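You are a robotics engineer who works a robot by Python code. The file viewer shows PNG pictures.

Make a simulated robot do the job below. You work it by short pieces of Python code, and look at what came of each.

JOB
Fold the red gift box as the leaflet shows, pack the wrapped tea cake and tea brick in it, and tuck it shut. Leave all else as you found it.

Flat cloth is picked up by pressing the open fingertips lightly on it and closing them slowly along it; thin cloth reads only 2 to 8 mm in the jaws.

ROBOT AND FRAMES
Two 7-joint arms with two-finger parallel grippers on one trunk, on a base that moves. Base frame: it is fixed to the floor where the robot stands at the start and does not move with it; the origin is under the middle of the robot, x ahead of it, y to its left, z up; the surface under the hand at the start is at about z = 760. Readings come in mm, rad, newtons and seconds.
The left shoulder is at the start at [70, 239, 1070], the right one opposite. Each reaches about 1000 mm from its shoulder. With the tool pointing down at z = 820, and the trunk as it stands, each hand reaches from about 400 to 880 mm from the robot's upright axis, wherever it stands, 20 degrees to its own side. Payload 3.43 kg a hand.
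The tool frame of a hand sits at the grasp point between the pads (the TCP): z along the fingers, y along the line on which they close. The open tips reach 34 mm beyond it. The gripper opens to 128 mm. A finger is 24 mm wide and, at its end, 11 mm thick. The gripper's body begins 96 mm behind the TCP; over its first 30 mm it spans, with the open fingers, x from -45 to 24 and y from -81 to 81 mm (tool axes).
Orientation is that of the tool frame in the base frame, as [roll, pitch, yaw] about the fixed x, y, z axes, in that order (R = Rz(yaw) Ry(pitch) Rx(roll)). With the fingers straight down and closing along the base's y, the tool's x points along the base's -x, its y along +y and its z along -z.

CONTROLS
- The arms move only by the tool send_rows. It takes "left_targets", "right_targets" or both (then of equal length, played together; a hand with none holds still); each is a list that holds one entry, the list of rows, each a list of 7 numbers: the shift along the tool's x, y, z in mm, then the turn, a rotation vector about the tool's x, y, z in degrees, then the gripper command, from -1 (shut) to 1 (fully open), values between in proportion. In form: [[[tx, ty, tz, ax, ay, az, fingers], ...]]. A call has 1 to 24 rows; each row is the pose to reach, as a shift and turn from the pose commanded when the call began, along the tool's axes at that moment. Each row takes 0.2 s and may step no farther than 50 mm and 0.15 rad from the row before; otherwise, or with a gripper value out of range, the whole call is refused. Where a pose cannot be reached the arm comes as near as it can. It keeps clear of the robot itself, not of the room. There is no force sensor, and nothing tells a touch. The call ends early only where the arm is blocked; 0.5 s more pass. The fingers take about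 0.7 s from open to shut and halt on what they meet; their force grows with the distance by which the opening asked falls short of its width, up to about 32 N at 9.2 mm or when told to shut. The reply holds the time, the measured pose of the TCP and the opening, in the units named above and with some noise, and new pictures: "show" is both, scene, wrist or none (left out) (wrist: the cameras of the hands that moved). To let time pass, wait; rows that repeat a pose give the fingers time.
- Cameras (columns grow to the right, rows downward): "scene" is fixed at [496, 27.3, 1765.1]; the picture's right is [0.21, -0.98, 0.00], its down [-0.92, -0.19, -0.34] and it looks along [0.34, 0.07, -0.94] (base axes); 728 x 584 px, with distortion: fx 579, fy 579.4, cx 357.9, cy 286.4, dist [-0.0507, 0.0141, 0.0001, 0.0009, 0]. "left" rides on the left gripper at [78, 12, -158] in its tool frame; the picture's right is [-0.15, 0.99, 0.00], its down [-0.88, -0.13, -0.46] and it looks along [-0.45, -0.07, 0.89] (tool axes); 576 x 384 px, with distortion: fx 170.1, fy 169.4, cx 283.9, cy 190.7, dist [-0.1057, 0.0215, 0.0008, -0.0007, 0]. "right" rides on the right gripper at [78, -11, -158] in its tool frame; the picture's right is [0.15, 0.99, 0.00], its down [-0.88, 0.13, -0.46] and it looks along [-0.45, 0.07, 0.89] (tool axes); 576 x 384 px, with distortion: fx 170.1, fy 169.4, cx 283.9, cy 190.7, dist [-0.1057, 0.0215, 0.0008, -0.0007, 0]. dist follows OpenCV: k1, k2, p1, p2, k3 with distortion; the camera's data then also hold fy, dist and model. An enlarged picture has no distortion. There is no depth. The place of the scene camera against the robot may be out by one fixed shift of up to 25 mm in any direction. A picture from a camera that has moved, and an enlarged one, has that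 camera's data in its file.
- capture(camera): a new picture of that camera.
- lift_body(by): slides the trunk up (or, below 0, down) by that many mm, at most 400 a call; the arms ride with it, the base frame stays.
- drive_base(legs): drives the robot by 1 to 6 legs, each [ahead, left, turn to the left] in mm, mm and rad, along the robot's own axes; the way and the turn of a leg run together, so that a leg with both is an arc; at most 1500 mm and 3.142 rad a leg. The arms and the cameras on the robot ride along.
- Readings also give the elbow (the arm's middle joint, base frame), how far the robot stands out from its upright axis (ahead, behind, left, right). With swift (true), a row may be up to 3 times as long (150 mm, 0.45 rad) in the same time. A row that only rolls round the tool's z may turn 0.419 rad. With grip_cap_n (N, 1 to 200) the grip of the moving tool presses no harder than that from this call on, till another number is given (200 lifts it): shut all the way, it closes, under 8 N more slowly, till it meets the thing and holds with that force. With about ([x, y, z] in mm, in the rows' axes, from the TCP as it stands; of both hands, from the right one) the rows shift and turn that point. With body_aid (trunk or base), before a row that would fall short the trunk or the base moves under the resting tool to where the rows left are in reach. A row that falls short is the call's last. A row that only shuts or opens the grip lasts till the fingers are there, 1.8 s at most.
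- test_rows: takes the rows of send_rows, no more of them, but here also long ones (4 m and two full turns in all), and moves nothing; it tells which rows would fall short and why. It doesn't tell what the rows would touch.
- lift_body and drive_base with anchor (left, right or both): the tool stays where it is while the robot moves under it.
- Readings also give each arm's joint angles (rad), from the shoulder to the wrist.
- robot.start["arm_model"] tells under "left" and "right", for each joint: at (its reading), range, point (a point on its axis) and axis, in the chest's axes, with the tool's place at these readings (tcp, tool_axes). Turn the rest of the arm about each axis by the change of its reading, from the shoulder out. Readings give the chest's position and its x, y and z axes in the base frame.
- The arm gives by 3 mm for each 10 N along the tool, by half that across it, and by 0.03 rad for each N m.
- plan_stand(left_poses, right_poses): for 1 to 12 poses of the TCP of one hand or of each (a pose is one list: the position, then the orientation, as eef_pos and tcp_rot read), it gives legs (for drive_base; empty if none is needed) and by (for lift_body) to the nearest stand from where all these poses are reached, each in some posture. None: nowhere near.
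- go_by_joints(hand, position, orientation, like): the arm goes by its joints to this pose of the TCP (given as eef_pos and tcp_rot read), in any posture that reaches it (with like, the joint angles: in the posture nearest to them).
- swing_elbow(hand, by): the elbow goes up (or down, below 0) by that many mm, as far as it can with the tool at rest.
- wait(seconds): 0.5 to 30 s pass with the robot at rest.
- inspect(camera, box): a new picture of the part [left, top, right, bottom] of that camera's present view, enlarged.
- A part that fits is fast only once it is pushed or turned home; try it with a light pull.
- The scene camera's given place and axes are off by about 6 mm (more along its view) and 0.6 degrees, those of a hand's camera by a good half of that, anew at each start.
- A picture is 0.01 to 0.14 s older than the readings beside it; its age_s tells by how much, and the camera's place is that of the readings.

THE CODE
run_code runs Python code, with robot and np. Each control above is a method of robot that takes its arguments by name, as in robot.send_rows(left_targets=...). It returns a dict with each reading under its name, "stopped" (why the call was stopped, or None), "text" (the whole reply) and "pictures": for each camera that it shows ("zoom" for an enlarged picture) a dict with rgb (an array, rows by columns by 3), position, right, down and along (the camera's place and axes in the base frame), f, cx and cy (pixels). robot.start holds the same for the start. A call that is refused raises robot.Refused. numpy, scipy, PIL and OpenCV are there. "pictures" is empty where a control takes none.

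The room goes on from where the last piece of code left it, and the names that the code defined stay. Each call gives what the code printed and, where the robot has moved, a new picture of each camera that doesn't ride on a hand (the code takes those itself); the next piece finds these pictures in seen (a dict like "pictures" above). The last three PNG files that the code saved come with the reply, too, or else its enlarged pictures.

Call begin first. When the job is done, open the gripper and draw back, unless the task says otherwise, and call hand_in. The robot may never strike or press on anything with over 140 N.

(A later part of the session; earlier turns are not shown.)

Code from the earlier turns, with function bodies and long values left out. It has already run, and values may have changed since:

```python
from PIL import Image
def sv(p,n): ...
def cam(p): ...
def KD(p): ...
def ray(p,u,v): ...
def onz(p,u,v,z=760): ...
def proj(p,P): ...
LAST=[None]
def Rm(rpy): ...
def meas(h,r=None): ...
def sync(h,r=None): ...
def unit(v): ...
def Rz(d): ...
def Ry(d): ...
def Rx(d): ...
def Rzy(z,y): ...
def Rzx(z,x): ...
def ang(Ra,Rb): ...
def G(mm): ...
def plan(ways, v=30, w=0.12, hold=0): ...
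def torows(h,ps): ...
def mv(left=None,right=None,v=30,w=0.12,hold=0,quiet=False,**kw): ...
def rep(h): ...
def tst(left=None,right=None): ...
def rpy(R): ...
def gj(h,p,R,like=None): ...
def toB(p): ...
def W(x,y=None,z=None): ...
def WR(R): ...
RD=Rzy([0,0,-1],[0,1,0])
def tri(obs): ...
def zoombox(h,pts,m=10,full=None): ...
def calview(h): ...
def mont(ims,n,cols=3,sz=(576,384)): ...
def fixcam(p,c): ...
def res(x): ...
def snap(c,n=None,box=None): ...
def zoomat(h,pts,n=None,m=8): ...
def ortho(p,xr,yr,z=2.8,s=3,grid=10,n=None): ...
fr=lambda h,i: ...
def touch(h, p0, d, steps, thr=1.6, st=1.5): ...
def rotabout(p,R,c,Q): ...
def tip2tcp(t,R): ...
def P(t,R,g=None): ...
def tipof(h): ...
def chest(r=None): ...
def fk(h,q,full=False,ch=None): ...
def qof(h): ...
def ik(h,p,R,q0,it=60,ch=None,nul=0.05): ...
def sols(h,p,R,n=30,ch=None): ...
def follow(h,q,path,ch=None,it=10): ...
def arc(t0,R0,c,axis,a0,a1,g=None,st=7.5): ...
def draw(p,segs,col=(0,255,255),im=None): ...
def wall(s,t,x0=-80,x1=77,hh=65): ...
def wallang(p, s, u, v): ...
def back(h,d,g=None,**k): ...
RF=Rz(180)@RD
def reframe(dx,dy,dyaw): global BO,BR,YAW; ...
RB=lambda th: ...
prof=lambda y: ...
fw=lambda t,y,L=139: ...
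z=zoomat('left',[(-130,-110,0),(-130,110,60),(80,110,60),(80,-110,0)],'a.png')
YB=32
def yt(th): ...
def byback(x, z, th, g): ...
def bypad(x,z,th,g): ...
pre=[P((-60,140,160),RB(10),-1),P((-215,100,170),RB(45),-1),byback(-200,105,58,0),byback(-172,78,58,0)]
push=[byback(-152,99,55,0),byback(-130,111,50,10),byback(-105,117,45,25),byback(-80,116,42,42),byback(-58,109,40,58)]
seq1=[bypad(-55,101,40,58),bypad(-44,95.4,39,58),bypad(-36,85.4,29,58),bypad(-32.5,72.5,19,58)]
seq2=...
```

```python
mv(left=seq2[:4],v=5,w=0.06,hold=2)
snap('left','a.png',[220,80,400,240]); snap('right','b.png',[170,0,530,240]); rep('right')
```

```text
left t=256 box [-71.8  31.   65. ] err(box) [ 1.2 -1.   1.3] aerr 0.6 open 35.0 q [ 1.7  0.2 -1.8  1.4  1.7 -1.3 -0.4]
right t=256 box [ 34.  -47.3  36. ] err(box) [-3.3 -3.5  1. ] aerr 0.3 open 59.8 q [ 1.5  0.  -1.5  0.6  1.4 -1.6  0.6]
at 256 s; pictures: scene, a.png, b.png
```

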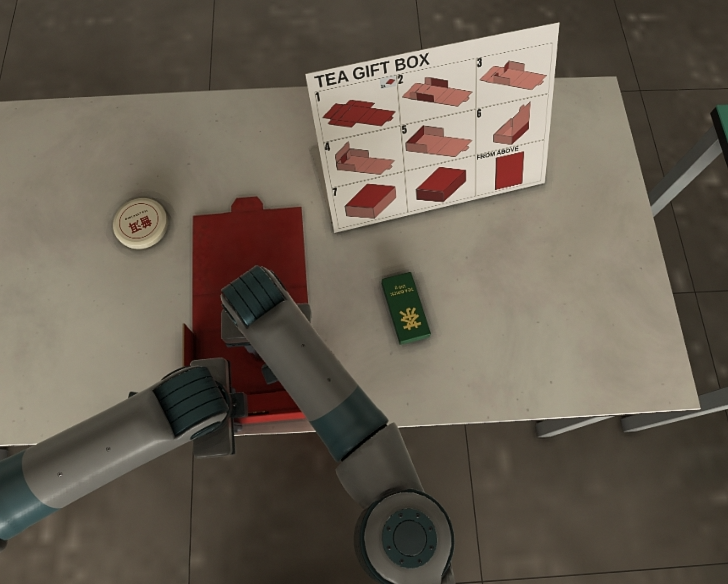

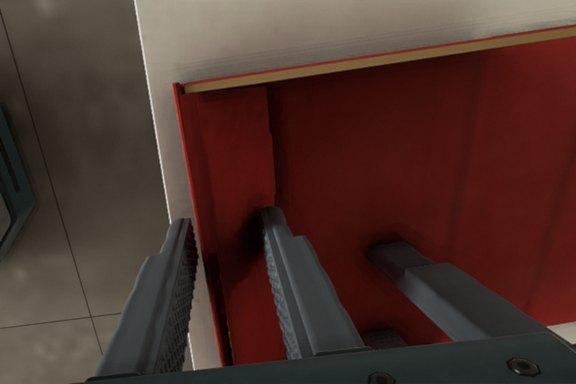

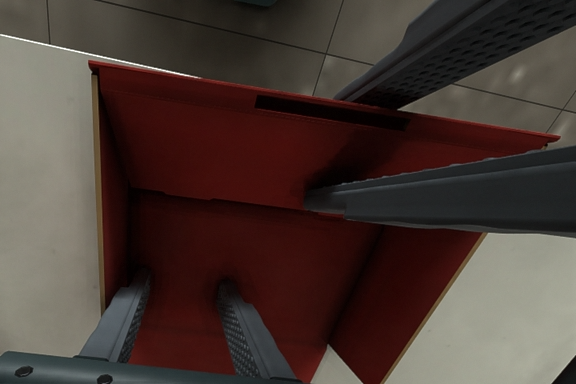

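```python
def bright(p,g=0.55): return np.clip(255*(p['rgb']/255.)**g,0,255).astype(np.uint8)
i0=bright(snap('right',None,[225,40,430,150]))
mv(left=seq2[4],v=3,w=0.06,hold=3)
i1=bright(snap('right',None,[225,40,430,150])); j1=bright(snap('left',None,[240,80,340,200]))
mv(left=P((-80.3,YB,24),RB(0),G(14)),v=3,w=0.06,hold=3)
i2=bright(snap('right',None,[225,40,430,150])); j2=bright(snap('left',None,[240,80,340,200]))
mont([i0,i1,i2,j1,j2],'a.png',2)
```

```text
left t=257 box [-74.5  31.8  62. ] err(box) [ 1.7 -0.2  2.4] aerr 0.6 open 24.8 q [ 1.7  0.2 -1.8  1.3  1.7 -1.4 -0.5]
left t=258 box [-76.2  30.2  61.8] err(box) [ 4.1 -1.8  3.8] aerr 1.5 open 21.4 q [ 1.7  0.2 -1.8  1.3  1.7 -1.4 -0.5]
at 258 s; pictures: scene, a.png
```

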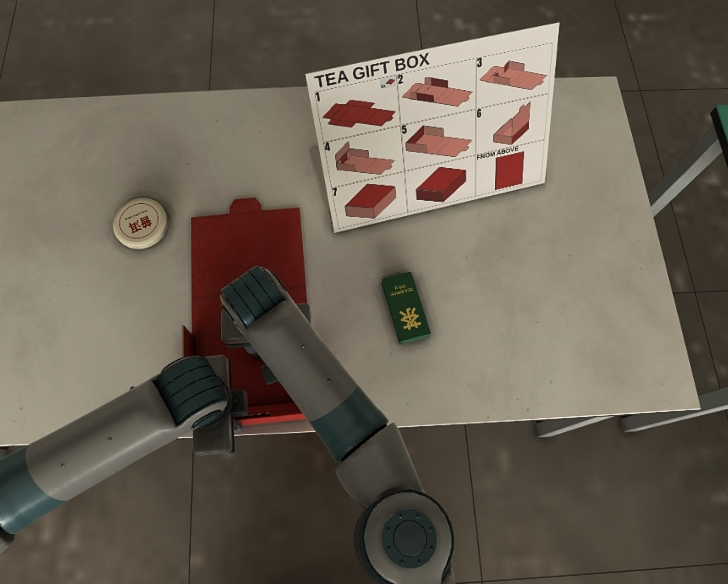

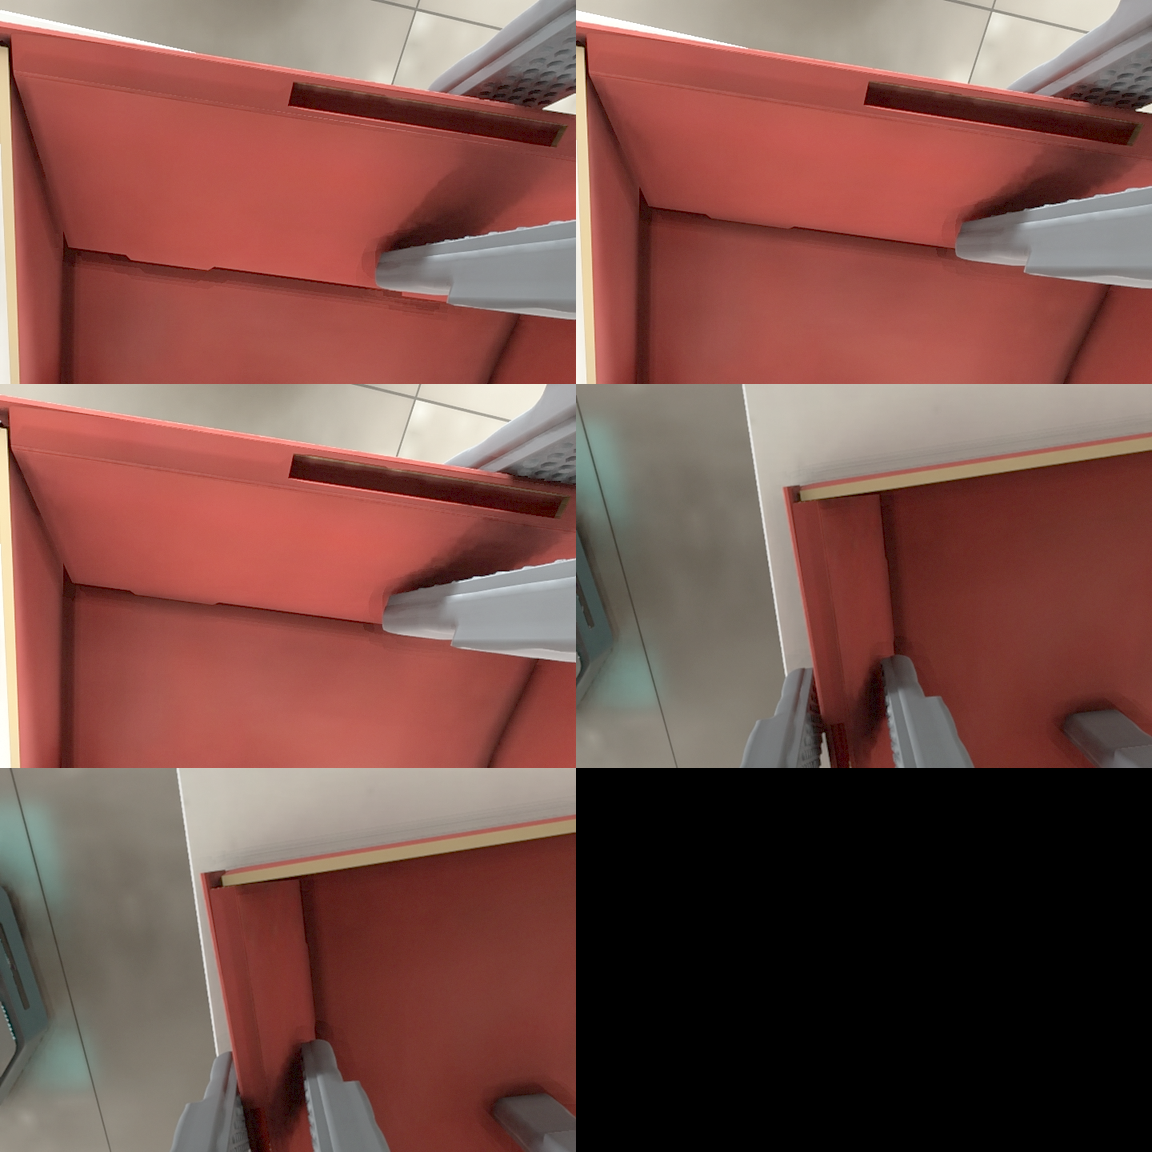

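```python
def byouter(x,z,th,g,gc=None): return P(np.array([x,YB,z])+(g/2)*yt(th),RB(th),G(g if gc is None else gc))
mv(left=byouter(-87.5,27,0,21,16),v=2,hold=2)
i0=bright(snap('right',None,[225,40,430,150]))
mv(left=byouter(-87.5,27,5,18,13),v=2,w=0.03,hold=3)
i1=bright(snap('right',None,[225,40,430,150])); j1=bright(snap('left',None,[240,80,340,200]))
mont([i0,i1,j1],'a.png',2)
```

```text
left t=259 box [-76.   30.1  61.9] err(box) [ 1.  -1.9  0.9] aerr 1.0 open 21.5 q [ 1.7  0.2 -1.8  1.3  1.7 -1.4 -0.5]
left t=260 box [-80.5  30.2  63.7] err(box) [ 1.  -1.8  2. ] aerr 0.1 open 17.7 q [ 1.7  0.2 -1.8  1.4  1.7 -1.3 -0.4]
at 260 s; pictures: scene, a.png
```

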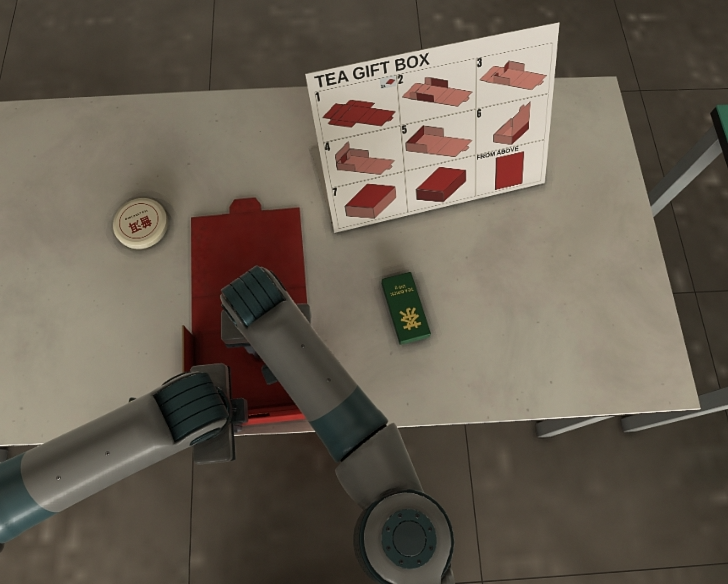

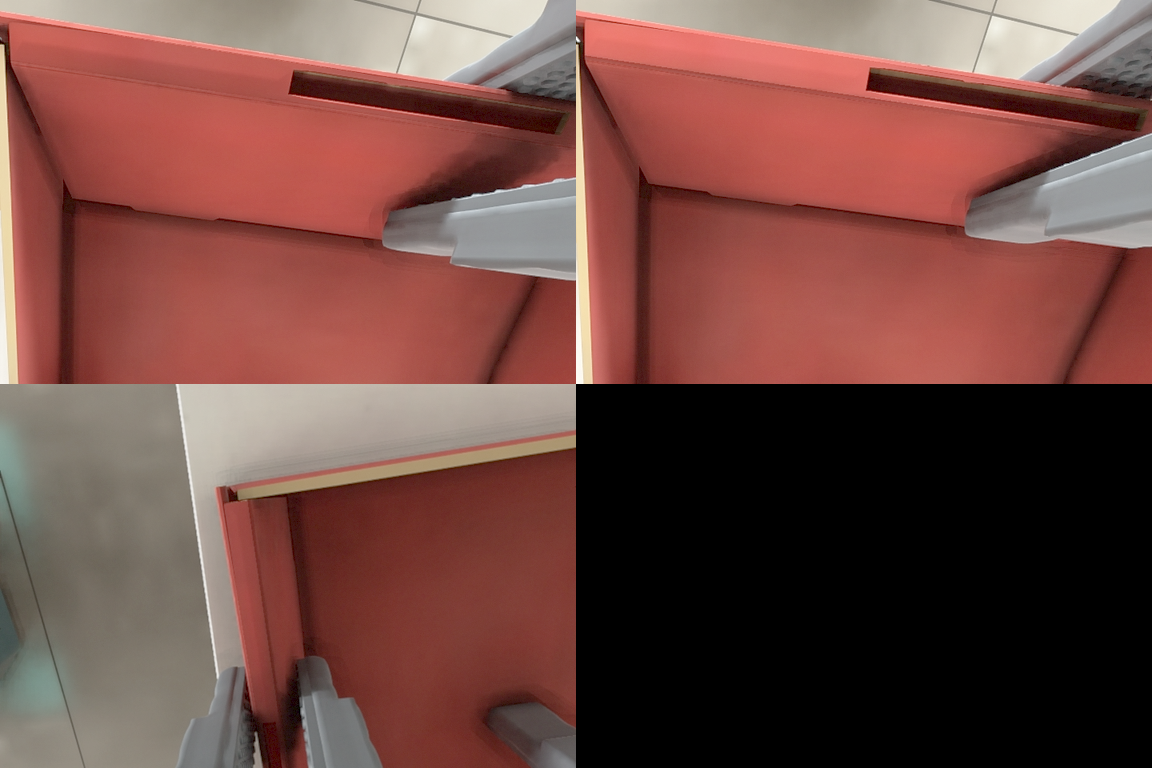

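```python
mv(left=byouter(-89,27,5,24),v=2,hold=2)
mv(left=byouter(-89,13,-2,28),v=4,w=0.04,hold=1)
i0=bright(snap('right',None,[225,40,430,150]))
mv(left=byouter(-88,13,-2,19,16),v=2,hold=3)
mv(left=byouter(-88,13,3,15,10),v=1,w=0.02,hold=3)
i1=bright(snap('right',None,[225,40,430,150])); j1=bright(snap('left',None,[240,80,340,200]))
mont([i0,i1,j1],'a.png',2)
```

```text
left t=261 box [-80.4  31.   62. ] err(box) [-0.3 -1.   0.1] aerr 0.1 open 24.0 q [ 1.7  0.2 -1.8  1.4  1.7 -1.3 -0.4]
left t=262 box [-73.6  31.4  47.7] err(box) [ 0.2 -0.6  1.2] aerr 0.4 open 28.3 q [ 1.7  0.2 -1.8  1.2  1.8 -1.4 -0.5]
left t=264 box [-77.5  30.3  48.4] err(box) [-0.2 -1.7  1.8] aerr 1.5 open 21.3 q [ 1.7  0.2 -1.8  1.3  1.7 -1.4 -0.5]
left t=266 box [-83.4  30.8  48.3] err(box) [-1.1 -1.2  1. ] aerr 0.2 open 13.5 q [ 1.7  0.2 -1.8  1.4  1.7 -1.3 -0.4]
at 266 s; pictures: scene, a.png
```

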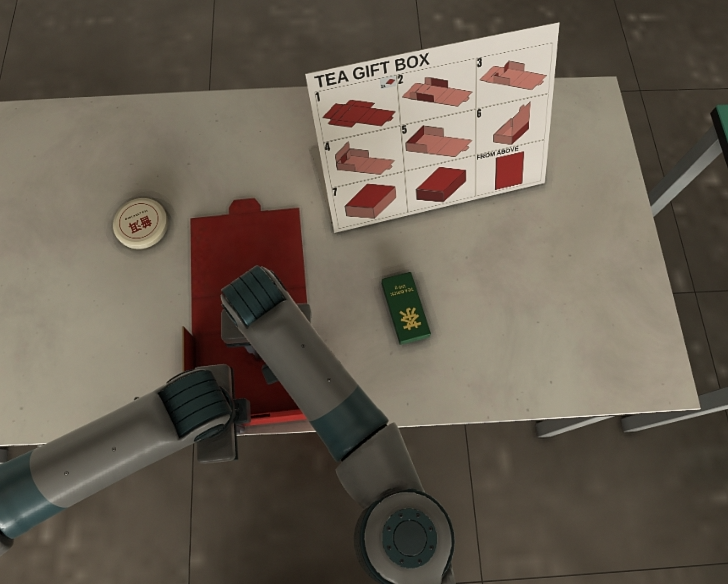

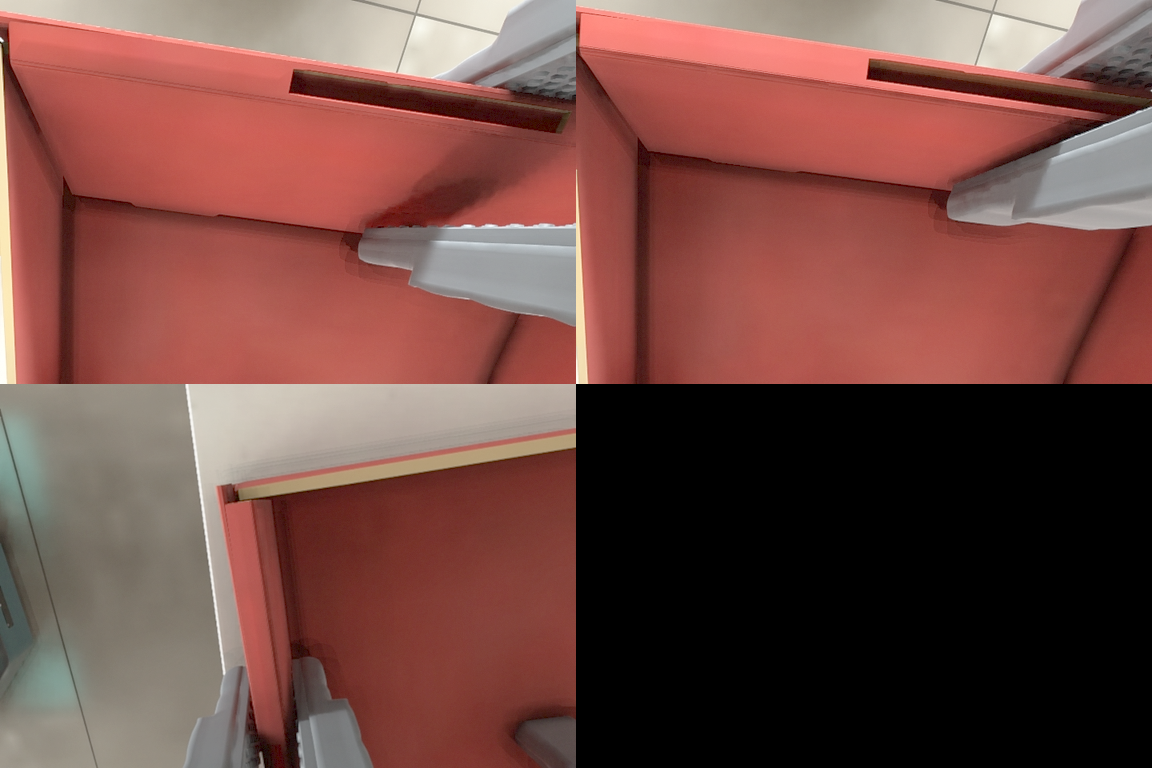

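```python
mv(left=P((-82,YB,13.5),RB(0),G(5)),v=1,w=0.02,hold=4)
i0=bright(snap('right',None,[235,55,345,125])); j0=bright(snap('left',None,[240,80,340,200]))
i1=bright(snap('right',None,[225,40,430,150]))
mont([i0,i1,j0],'a.png',2)
```

```text
left t=267 box [-83.9  30.6  48.2] err(box) [-1.9 -1.4  0.7] aerr 0.1 open 8.7 q [ 1.7  0.2 -1.8  1.3  1.7 -1.4 -0.5]
at 267 s; pictures: scene, a.png
```

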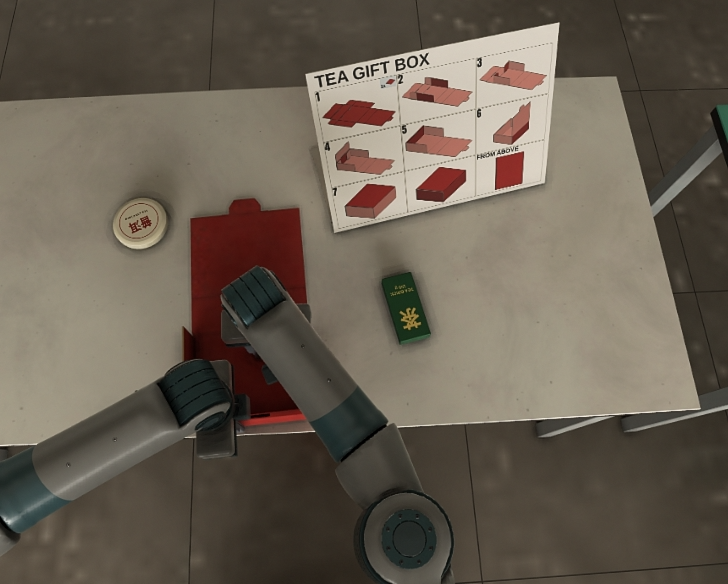

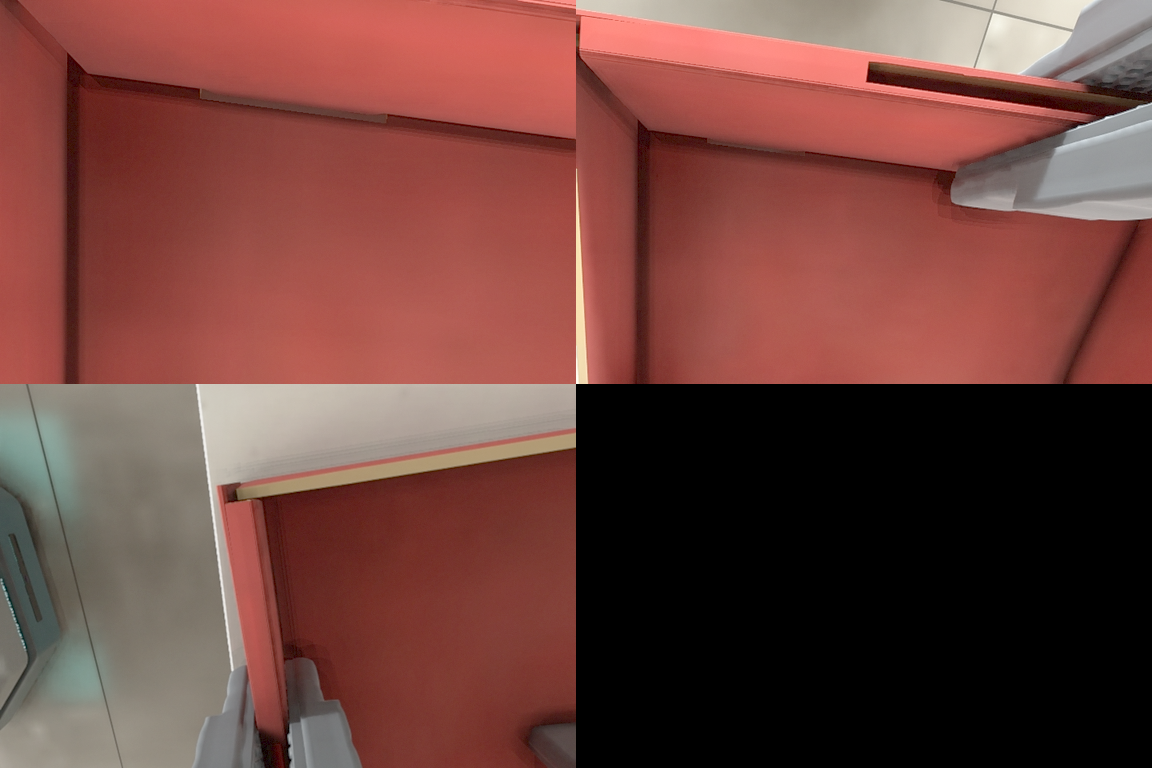

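```python
mv(left=(None,None,G(14)),hold=3)
mv(left=(None,None,G(30)),hold=3)
i0=bright(snap('right',None,[235,55,345,125])); j0=bright(snap('left',None,[240,80,340,200]))
i1=bright(snap('right',None,[200,20,540,150]))
mont([i0,i1,j0],'a.png',2)
```

```text
left t=268 box [-83.2  30.6  46.2] err(box) [-1.2 -1.4 -1.3] aerr 0.1 open 13.7 q [ 1.7  0.2 -1.8  1.3  1.7 -1.4 -0.5]
left t=269 box [-83.5  30.9  46.5] err(box) [-1.5 -1.1 -1. ] aerr 0.1 open 29.7 q [ 1.7  0.2 -1.8  1.3  1.7 -1.4 -0.5]
at 269 s; pictures: scene, a.png
```

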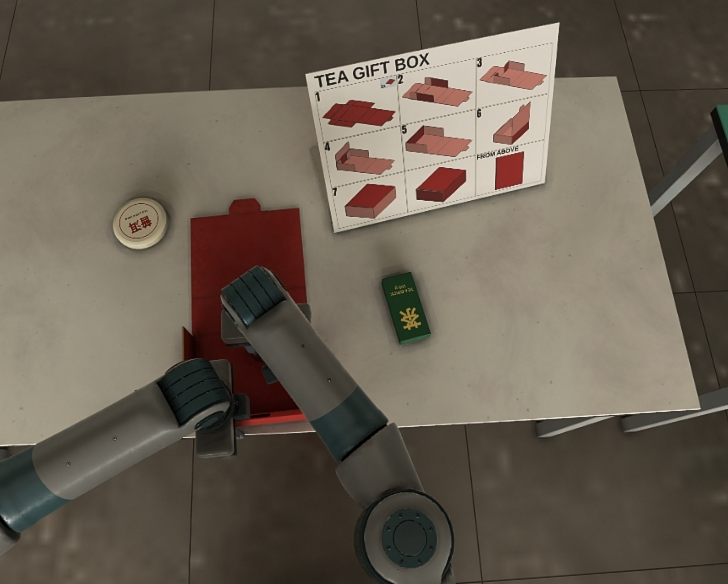

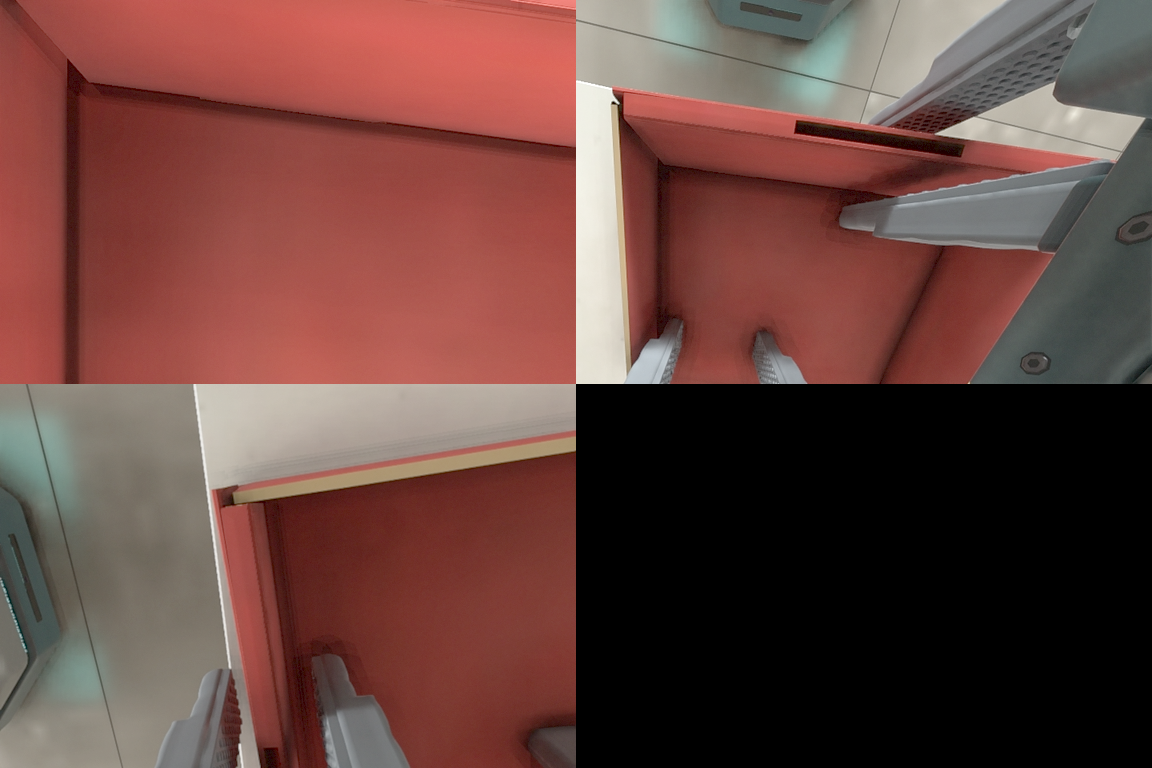

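```python
back('left',100)
mv(left=P((-120,260,160),RB(10),G(30)),right=P((36,-46,110),RD,G(60)),v=35)
sync('right')
RV=Ry(25)@RF
tst(right=[P((0,-60,130),Rz(60)@RD),P((-20,-40,130),Rz(120)@RD),P((-30,0,110),RF)])
mv(right=[P((0,-60,130),Rz(60)@RD),P((-20,-40,130),Rz(120)@RD),P((-20,0,95),RF,1)],w=0.14)
a=zoomat('right',[(-90,-110,0),(-90,110,0),(-90,110,75),(-90,-110,75),(-50,0,0)]); Image.fromarray(bright(a)).save('a.png')
b=zoomat('right',[(-80,-100,0),(-80,-20,0),(-80,-20,15),(-60,-100,0)],m=4); c=zoomat('right',[(-80,100,0),(-80,20,0),(-80,20,15),(-60,100,0)],m=4)
mont([bright(b),bright(c)],'b.png',2)
snap('scene','c.png',[160,300,340,450]);
```

```text
left t=271 box [-83.4  29.6 147.7] err(box) [-1.4 -2.4  0.2] aerr 0.1 open 29.7 q [ 1.8  0.2 -1.8  1.3  1.8 -1.5 -0.5]
left t=273 box [-124.3  258.2  194.2] err(box) [ 1.6 -1.8  0.7] aerr 0.3 open 29.7 q [ 2.   0.8 -1.8  1.8  1.7 -1.5 -0.6]
right t=273 box [ 32.2 -48.6 144.5] err(box) [-3.8 -2.6  0.5] aerr 0.2 open 59.8 q [ 1.6  0.  -1.4  0.6  1.5 -1.7  0.6]
every row is in reach
right t=279 box [-19.3   0.8 126.5] err(box) [ 0.7  0.8 -2.5] aerr 0.3 open 127.8 q [ 1.6  0.1 -1.5  0.9  1.5 -1.7 -2.3]
at 279 s; pictures: scene, a.png, b.png, c.png
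```

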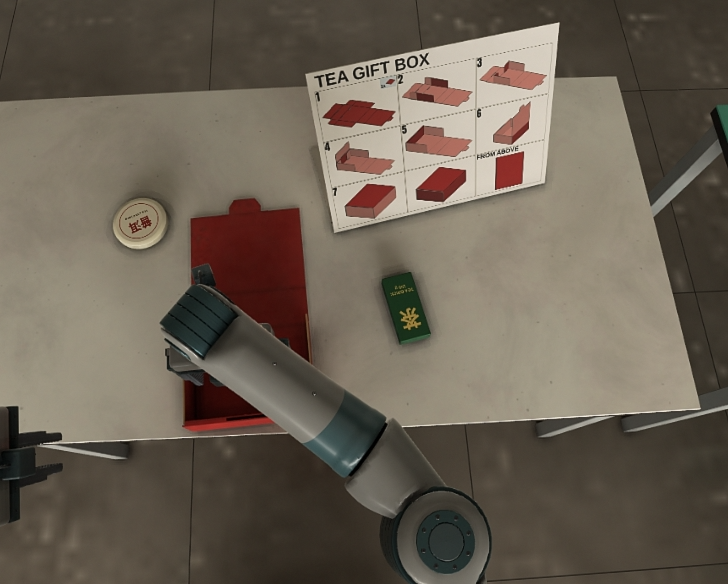

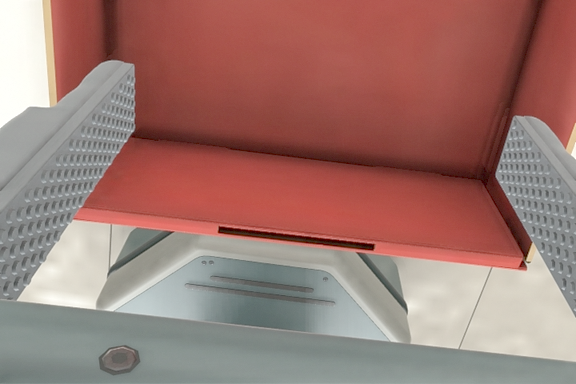

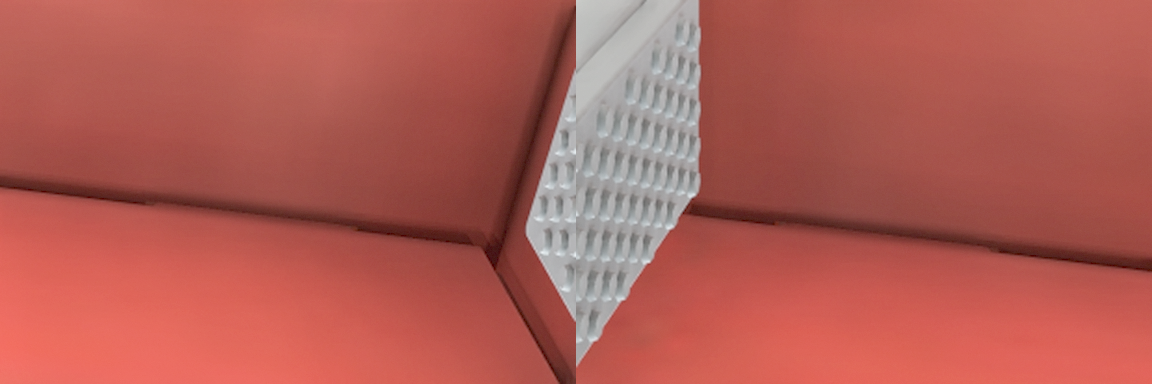

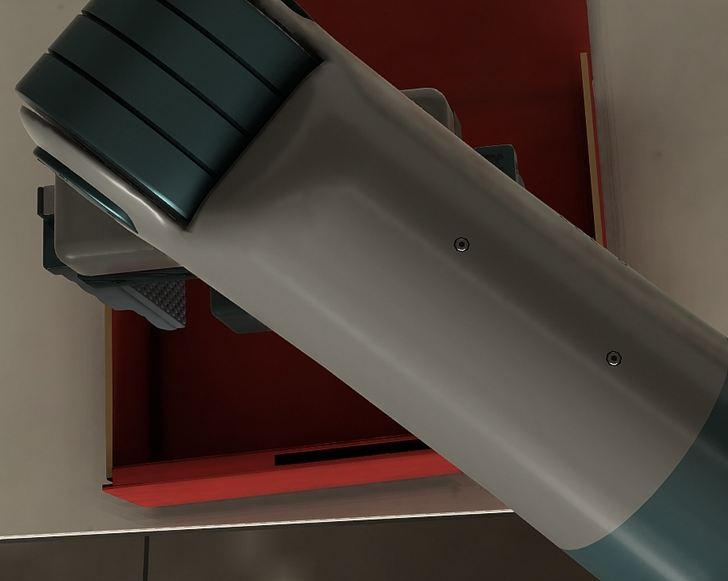

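```python
mv(right=[P((-60,-60,140),Rz(120)@RD),P((-130,-160,140),Rz(60)@RD),P((-190,-270,130),RD)],w=0.14,v=35)
mv(left=P((-170,230,140),RD,1),w=0.14,v=35)
r=robot.drive_base(legs=[[250,0,0]]); LAST[0]=robot.wait(seconds=1); print(r['stopped'],toB(chest()[0]))
for h in('left','right'): sync(h); rep(h)
b1=zoomat('right',[(10,-340,0),(10,-220,0),(170,-340,0),(170,-220,0)]); sv(b1,'a.png')
mv(left=P((270,215,110),Ry(-15)@RD,1),v=35)
c1=zoomat('left',[(240,140,0),(240,280,0),(380,140,0),(380,280,0)]); sv(c1,'b.png')
```

```text
right t=286 box [-189.6 -271.5  162.6] err(box) [ 0.4 -1.5 -1.4] aerr 0.1 open 127.8 q [ 1.6  0.9 -1.4  1.9  1.6 -1.8  1. ]
left t=288 box [-169.7  228.5  173.3] err(box) [ 0.3 -1.5 -0.7] aerr 0.2 open 127.7 q [ 2.   0.7 -1.9  1.8  1.8 -1.5  1.1]
None [-507.4   15.8  316.6]
left t=292 box [ 84.5 223.2 173.4] err(box) [0. 0. 0.] aerr 0.0 open 127.7 q [ 2.   0.7 -1.9  1.8  1.8 -1.5  1.1]
right t=292 box [  64.4 -274.9  162.6] err(box) [0. 0. 0.] aerr 0.0 open 127.8 q [ 1.6  0.9 -1.4  1.9  1.6 -1.8  1. ]
left t=294 box [263.3 217.4 141.8] err(box) [ 2.1  2.4 -1. ] aerr 0.4 open 127.7 q [ 1.8  0.5 -1.9  1.4  1.6 -1.3  0.8]
at 293 s; pictures: scene, a.png, b.png
```

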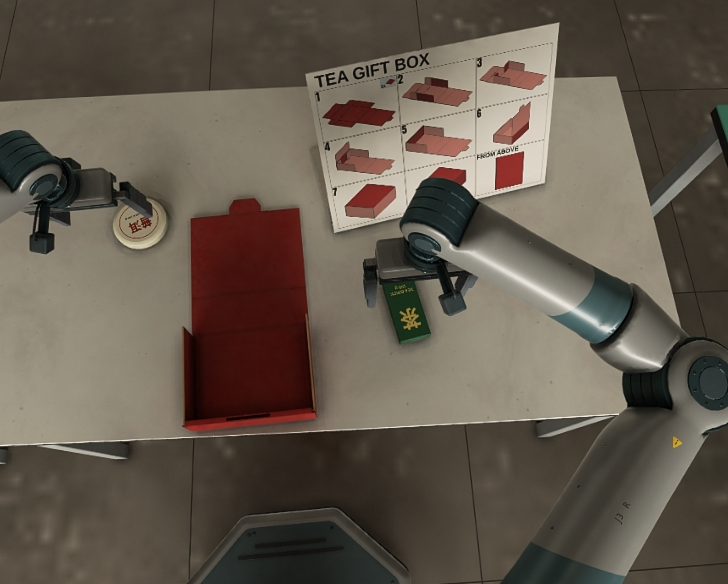

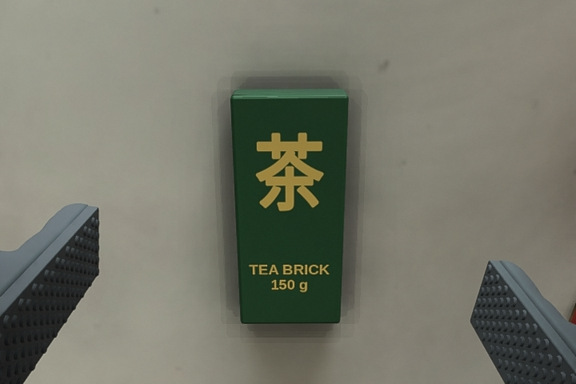

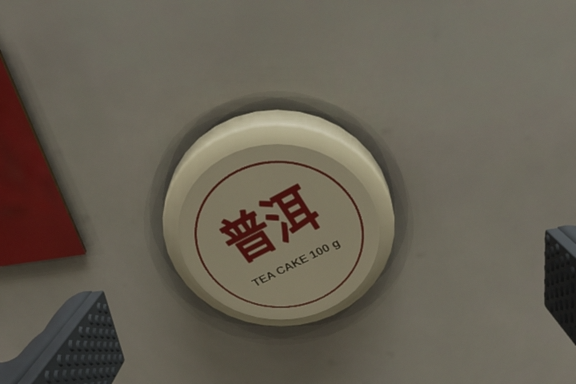

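```python
mv(left=P((190,100,110),Ry(-30)@RD,1),right=P((-20,-170,130),Ry(-20)@RD,1),v=35)
b2=zoomat('right',[(10,-340,0),(10,-220,0),(170,-340,0),(170,-220,0)]); c2=zoomat('left',[(240,140,0),(240,280,0),(380,140,0),(380,280,0)])
mont([b2,c2],'a.png',2)
l2=zoomat('left',[(290,110,0),(290,-110,0),(345,110,0),(345,-110,0)],'c.png')
mv(left=P((150,215,130),Ry(-15)@RD,1),right=P((30,0,130),RD,1),v=35)
z=zoomat('right',[(-100,-110,0),(-100,110,70),(90,110,70),(90,-110,70)]); ortho(z,(-110,100),(-125,125),z=67,s=4,n='b.png');
```

```text
left t=296 box [175.  104.1 139.8] err(box) [2.  4.1 0.4] aerr 0.3 open 127.7 q [ 1.9  0.5 -1.9  1.9  1.2 -1.2  1.5]
right t=296 box [ -30.5 -169.1  162. ] err(box) [1.1 0.9 0.1] aerr 0.2 open 127.8 q [ 1.6  0.8 -1.4  2.4  1.4 -1.7  1.6]
left t=298 box [140.6 218.1 163.2] err(box) [-0.6  3.1  0.4] aerr 0.2 open 127.7 q [ 2.   0.7 -1.9  1.8  1.6 -1.3  1.1]
right t=298 box [ 29.7   1.9 162. ] err(box) [-0.3  1.9 -2. ] aerr 0.3 open 127.8 q [ 1.6  0.3 -1.4  1.8  1.7 -1.7  1.5]
at 298 s; pictures: scene, a.png, c.png, b.png
```

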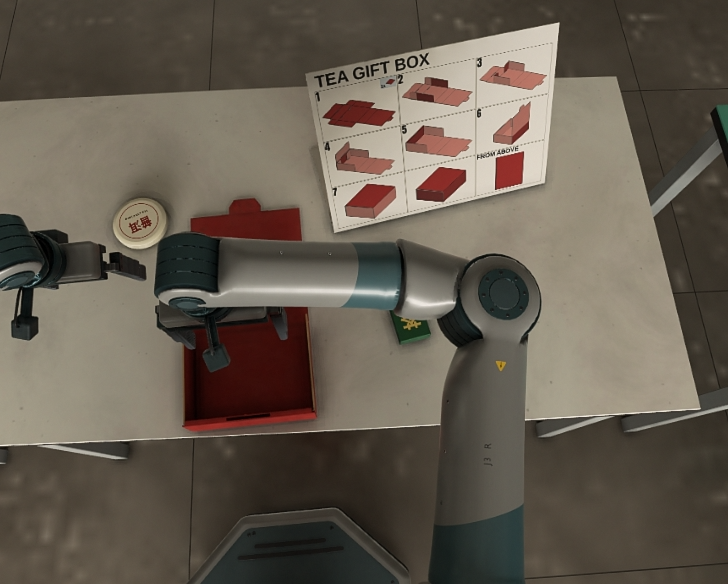

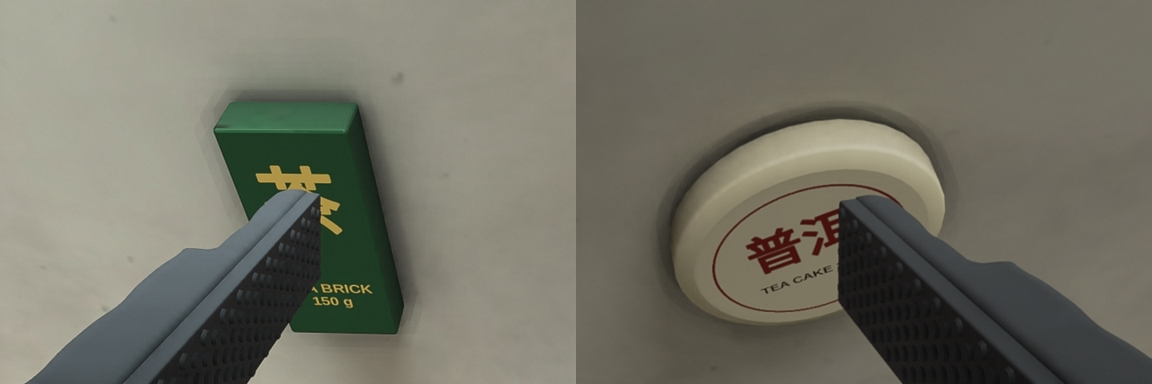

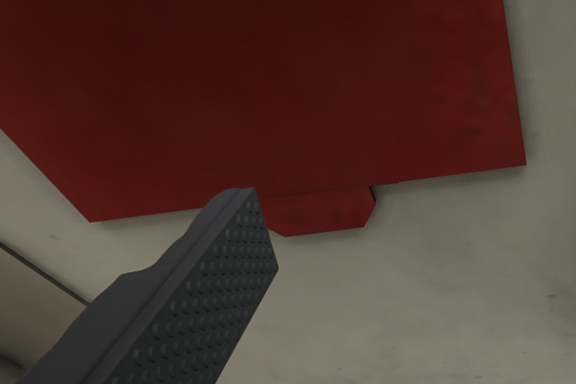

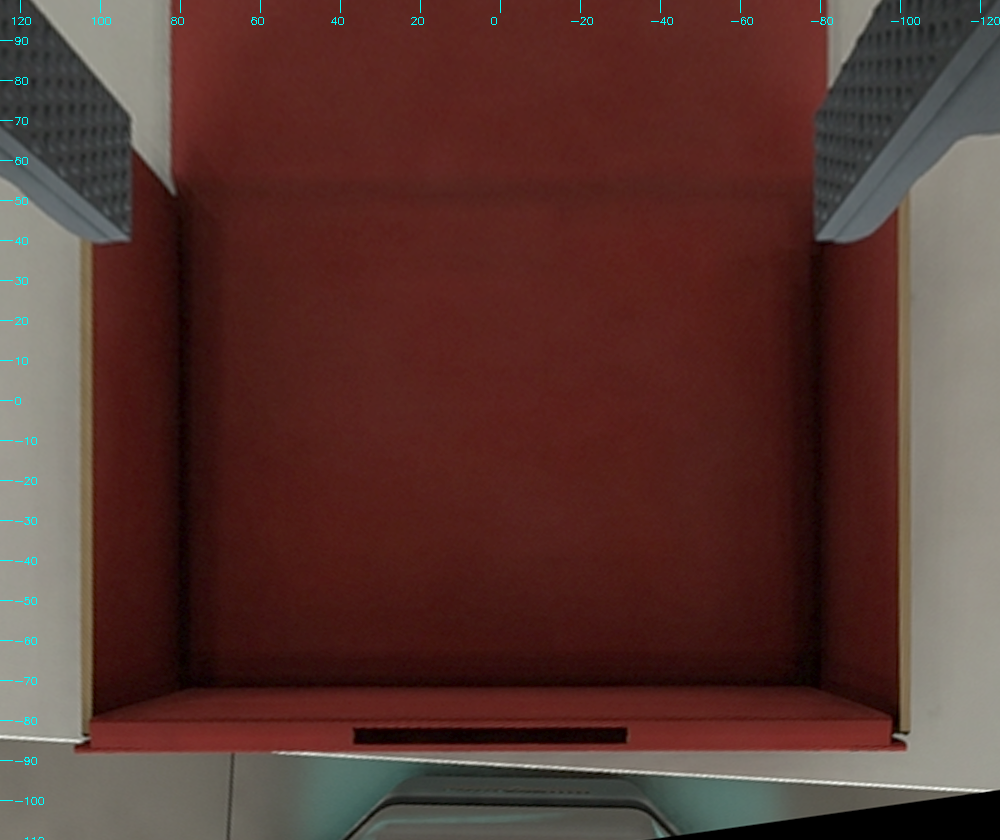

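```python
reframe(-3,1.1,0)
for n,o in {'brick fr':[(b1,232,97),(b2,214,131)],'brick fl':[(b1,348,96),(b2,350,131)],'brick bl':[(b1,341,323),(b2,398,333)],'g':[(b1,304,287),(b2,349,302)],'cake T':[(c1,253,283),(c2,763-576,291)]}.items():
    X,e=tri(o); print(n,toB(X),e)
for u,v in[(233,89),(346,89)]: print(toB(onz(b1,u,v,760)))
for u,v in[(231,100),(357,102),(404,309)]: print(toB(onz(b2,u,v,760)))
for zz in(20,25,30):
    print(zz,[toB(onz(c1,u,v,760+zz)) for u,v in[(195,232),(363,232),(279,162),(279,308)]])
    print([toB(onz(b1,u,v,760+zz)) for u,v in[(232,97),(348,96),(341,323),(241,323)]])
print([toB(onz(c1,u,v,772)) for u,v in[(163,220),(395,220)]])
for u,v in[(90,222),(526,165),(374,186),(376,202),(364,227),(285,237)]: print(toB(onz(l2,u,v,763)),toB(onz(l2,u,v,768)))
```

```text
brick fr [  34.4 -309.7   22.1] [0.1 0.1]
brick fl [  26.6 -256.3   19.6] [0.6 0.6]
brick bl [ 143.  -238.1   20.5] [0.1 0.1]
g [ 124.5 -261.7   20.8] [0.1 0.1]
cake T [326.9 180.4  20.4] [1.4 1.4]
[  33.7 -311.1    0. ]
[  25.5 -256.3    0. ]
[  33.7 -310.1    0. ]
[  25.9 -257.4    0. ]
[ 146.4 -238.9    0. ]
20 [array([298.7, 160.1,  20. ]), array([309.6, 231. ,  20. ]), array([272.8, 200.8,  20. ]), array([344.3, 188.5,  20. ])]
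[array([  34.6, -309.9,   20. ]), array([  26.2, -256.9,   20. ]), array([ 143.4, -237.9,   20. ]), array([ 151.5, -292.3,   20. ])]
25 [array([295.8, 161.3,  25. ]), array([306.5, 230.9,  25. ]), array([270.4, 201.3,  25. ]), array([340.5, 189.2,  25. ])]
[array([  33.9, -309.6,   25. ]), array([  25.7, -257.5,   25. ]), array([ 140.8, -238.8,   25. ]), array([ 148.9, -292.3,   25. ])]
30 [array([293. , 162.6,  30. ]), array([303.5, 230.7,  30. ]), array([268.1, 201.7,  30. ]), array([336.8, 189.9,  30. ])]
[array([  33.2, -309.3,   30. ]), array([  25.1, -258. ,   30. ]), array([ 138.3, -239.6,   30. ]), array([ 146.2, -292.2,   30. ])]
[array([295.3, 146. ,  12. ]), array([310.6, 245.6,  12. ])]
[ 310.8 -100.9    3. ] [304.9 -96.4   8. ]
[309.5 104.4   3. ] [303.6 104.5   8. ]
[310.8  34.3   3. ] [304.8  35.9   8. ]
[322.4  32.4   3. ] [316.2  34.    8. ]
[340.4  21.9   3. ] [333.9  23.7   8. ]
[340.6 -17.8   3. ] [334.1 -15.1   8. ]
at 298 s; pictures: none, as the robot has not moved
```

```python
RK=Rz(8.85)@RD
mv(right=[P((89,-274.3,110),RK,G(85)),P((89,-274.3,50),RK)],v=35,hold=1); sync('right')
mv(right=P((89,-274.3,6),RK),v=15,hold=1)
snap('right','a.png')
mv(right=(None,None,-1),hold=5,grip_cap_n=14)
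mv(right=P((89,-274.3,110),RK),v=20)
snap('right','b.png')
```

```text
right t=300 box [  90.8 -275.    81.9] err(box) [ 1.8 -0.7 -2.1] aerr 0.2 open 85.0 q [ 1.5  0.8 -1.4  1.8  1.5 -1.7  0.8]
right t=301 box [  87.7 -274.9   42.3] err(box) [-1.3 -0.6  2.3] aerr 0.2 open 85.0 q [ 1.4  0.8 -1.4  1.8  1.5 -1.6  0.8]
right t=304 box [  87.4 -274.9   42.1] err(box) [-1.6 -0.6  2.1] aerr 0.4 open 54.3 q [ 1.4  0.8 -1.4  1.8  1.5 -1.6  0.8]
right t=306 box [  90.  -272.6  146.4] err(box) [1.  1.7 2.4] aerr 0.5 open 54.3 q [ 1.6  0.8 -1.4  1.8  1.6 -1.8  0.8]
at 306 s; pictures: scene, a.png, b.png
```

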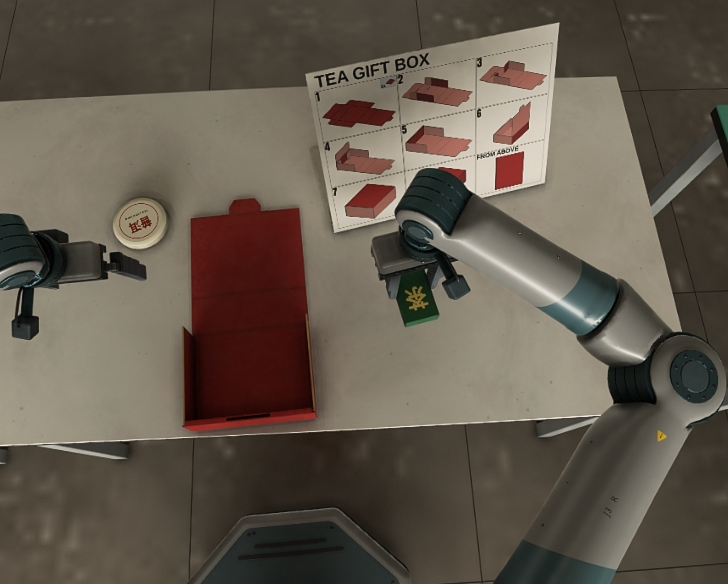

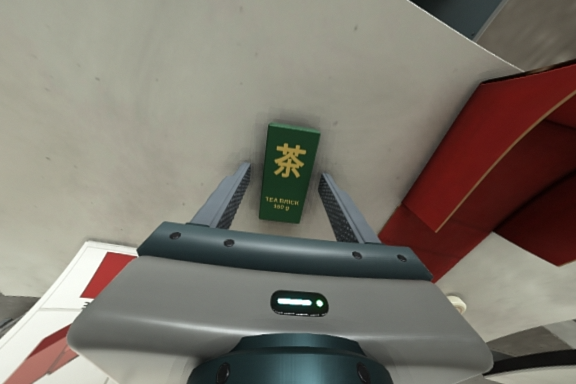

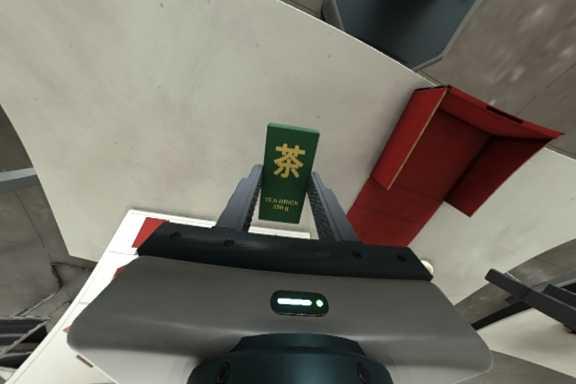

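```python
mv(right=P((3,-48,110),RD),v=25,hold=1); sync('right')
mv(right=P((3,-48,20),RD),v=15,hold=1); sync('right')
snap('right','a.png')
mv(right=P((3,-48,10.3),RD),v=4,hold=1)
mv(right=(None,None,G(62)),hold=3)
mv(right=P((3,-48,120),RD),v=20)
snap('right','b.png')
mv(right=P((-40,-270,130),RD,1),v=35)
```

```text
right t=309 box [ -0.2 -47.1 147.4] err(box) [-3.2  0.9  3.4] aerr 0.7 open 54.3 q [ 1.6  0.4 -1.4  2.   1.7 -1.7  1.5]
right t=311 box [  5.  -48.5  51. ] err(box) [ 2.  -0.5 -3. ] aerr 0.6 open 54.3 q [ 1.5  0.4 -1.5  2.   1.5 -1.6  1.5]
right t=311 box [  4.6 -49.2  46.1] err(box) [ 1.6 -1.2  1.8] aerr 0.3 open 54.3 q [ 1.5  0.4 -1.5  2.   1.5 -1.6  1.5]
right t=313 box [  4.5 -49.2  46. ] err(box) [ 1.5 -1.2  1.7] aerr 0.1 open 61.8 q [ 1.5  0.4 -1.5  2.   1.5 -1.6  1.5]
right t=314 box [  2.3 -48.9 155.4] err(box) [-0.7 -0.9  1.4] aerr 0.1 open 61.8 q [ 1.6  0.4 -1.4  2.   1.7 -1.7  1.5]
right t=316 box [ -42.  -271.7  163.5] err(box) [-2.  -1.7 -0.5] aerr 0.1 open 127.6 q [ 1.6  1.  -1.3  2.2  1.7 -1.8  1.2]
at 316 s; pictures: scene, a.png, b.png
```

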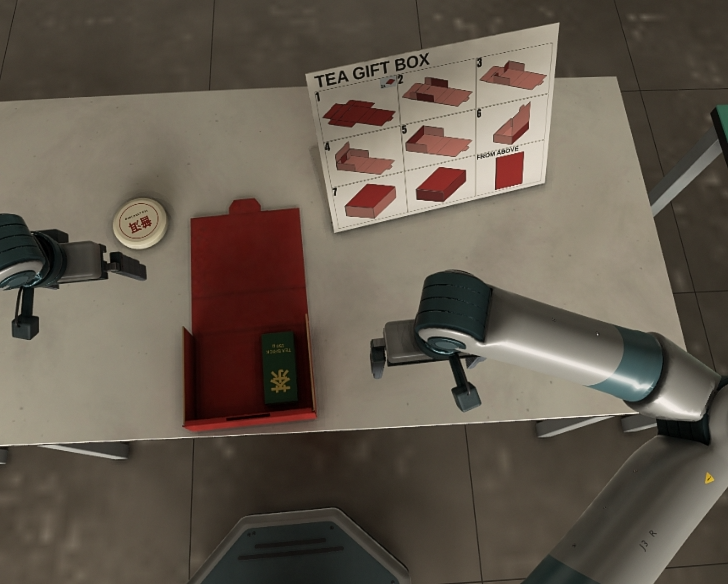

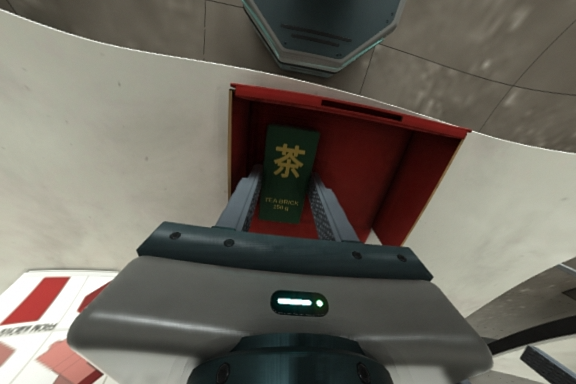

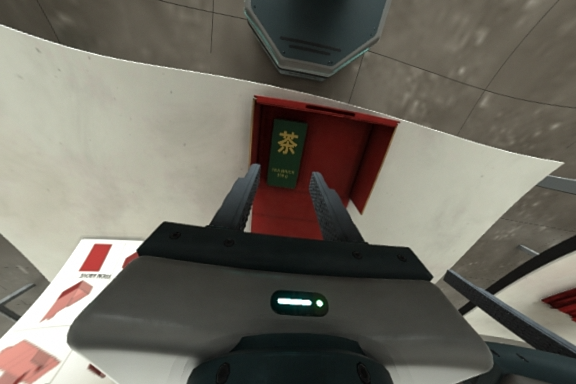

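```python
sync('left')
tst(left=[P((308,195,60),RD),P((308,195,5),RD),P((308,195,110),RD),P((8,42,110),RB(0)),P((8,42,8),RB(0))])
mv(left=P((308,195,45),RD,1),v=30,hold=1)
z=zoomat('left',[(240,130,0),(240,260,0),(370,130,0),(370,260,0)]); ortho(z,(240,380),(125,265),z=20,s=4,n='a.png'); print(tipof('left'))
```

```text
every row is in reach
left t=318 box [310.1 194.6  81.2] err(box) [ 2.1 -0.4  2.2] aerr 0.2 open 127.7 q [ 1.7  0.2 -1.8  0.7  1.8 -1.5  0.5]
[310.2 194.6  47.2]
at 318 s; pictures: scene, a.png
```

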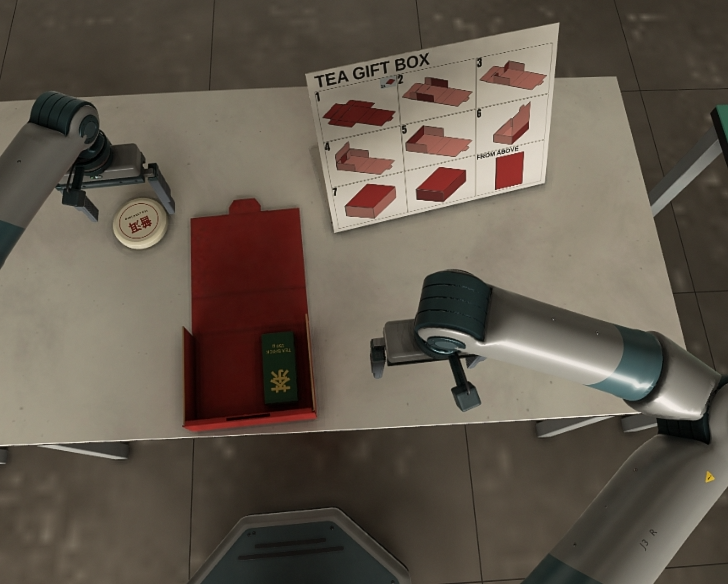

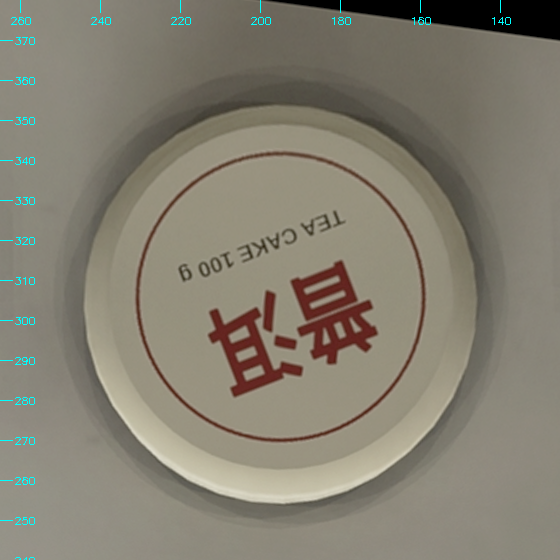

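```python
mv(left=P((305.5,195,1.5),RD,1),v=10,hold=1); print(tipof('left'))
mv(left=(None,None,-1),hold=5,grip_cap_n=14); zt=tipof('left')[2]
mv(left=P((305.5,195,110),RD),v=20)
mv(left=P((8,42,110),RB(0)),v=25,hold=1); sync('left')
snap('left','a.png'); print(zt)
```

```text
left t=320 box [308.4 193.3  37.3] err(box) [ 2.9 -1.7  1.8] aerr 0.4 open 127.7 q [ 1.6  0.2 -1.9  0.7  1.9 -1.4  0.5]
[308.6 193.4   3.3]
left t=324 box [308.  194.   37.7] err(box) [ 2.5 -1.   2.2] aerr 0.3 open 99.0 q [ 1.6  0.2 -1.9  0.7  1.9 -1.4  0.5]
left t=326 box [305.1 193.4 146. ] err(box) [-0.4 -1.6  2. ] aerr 0.4 open 99.0 q [ 1.8  0.2 -1.9  0.7  1.9 -1.6  0.5]
left t=329 box [  9.3  41.6 144.3] err(box) [ 1.3 -0.4  0.3] aerr 0.1 open 99.0 q [ 1.9  0.4 -1.7  1.9  1.8 -1.4 -0. ]
3.700375571128006
at 329 s; pictures: scene, a.png
```

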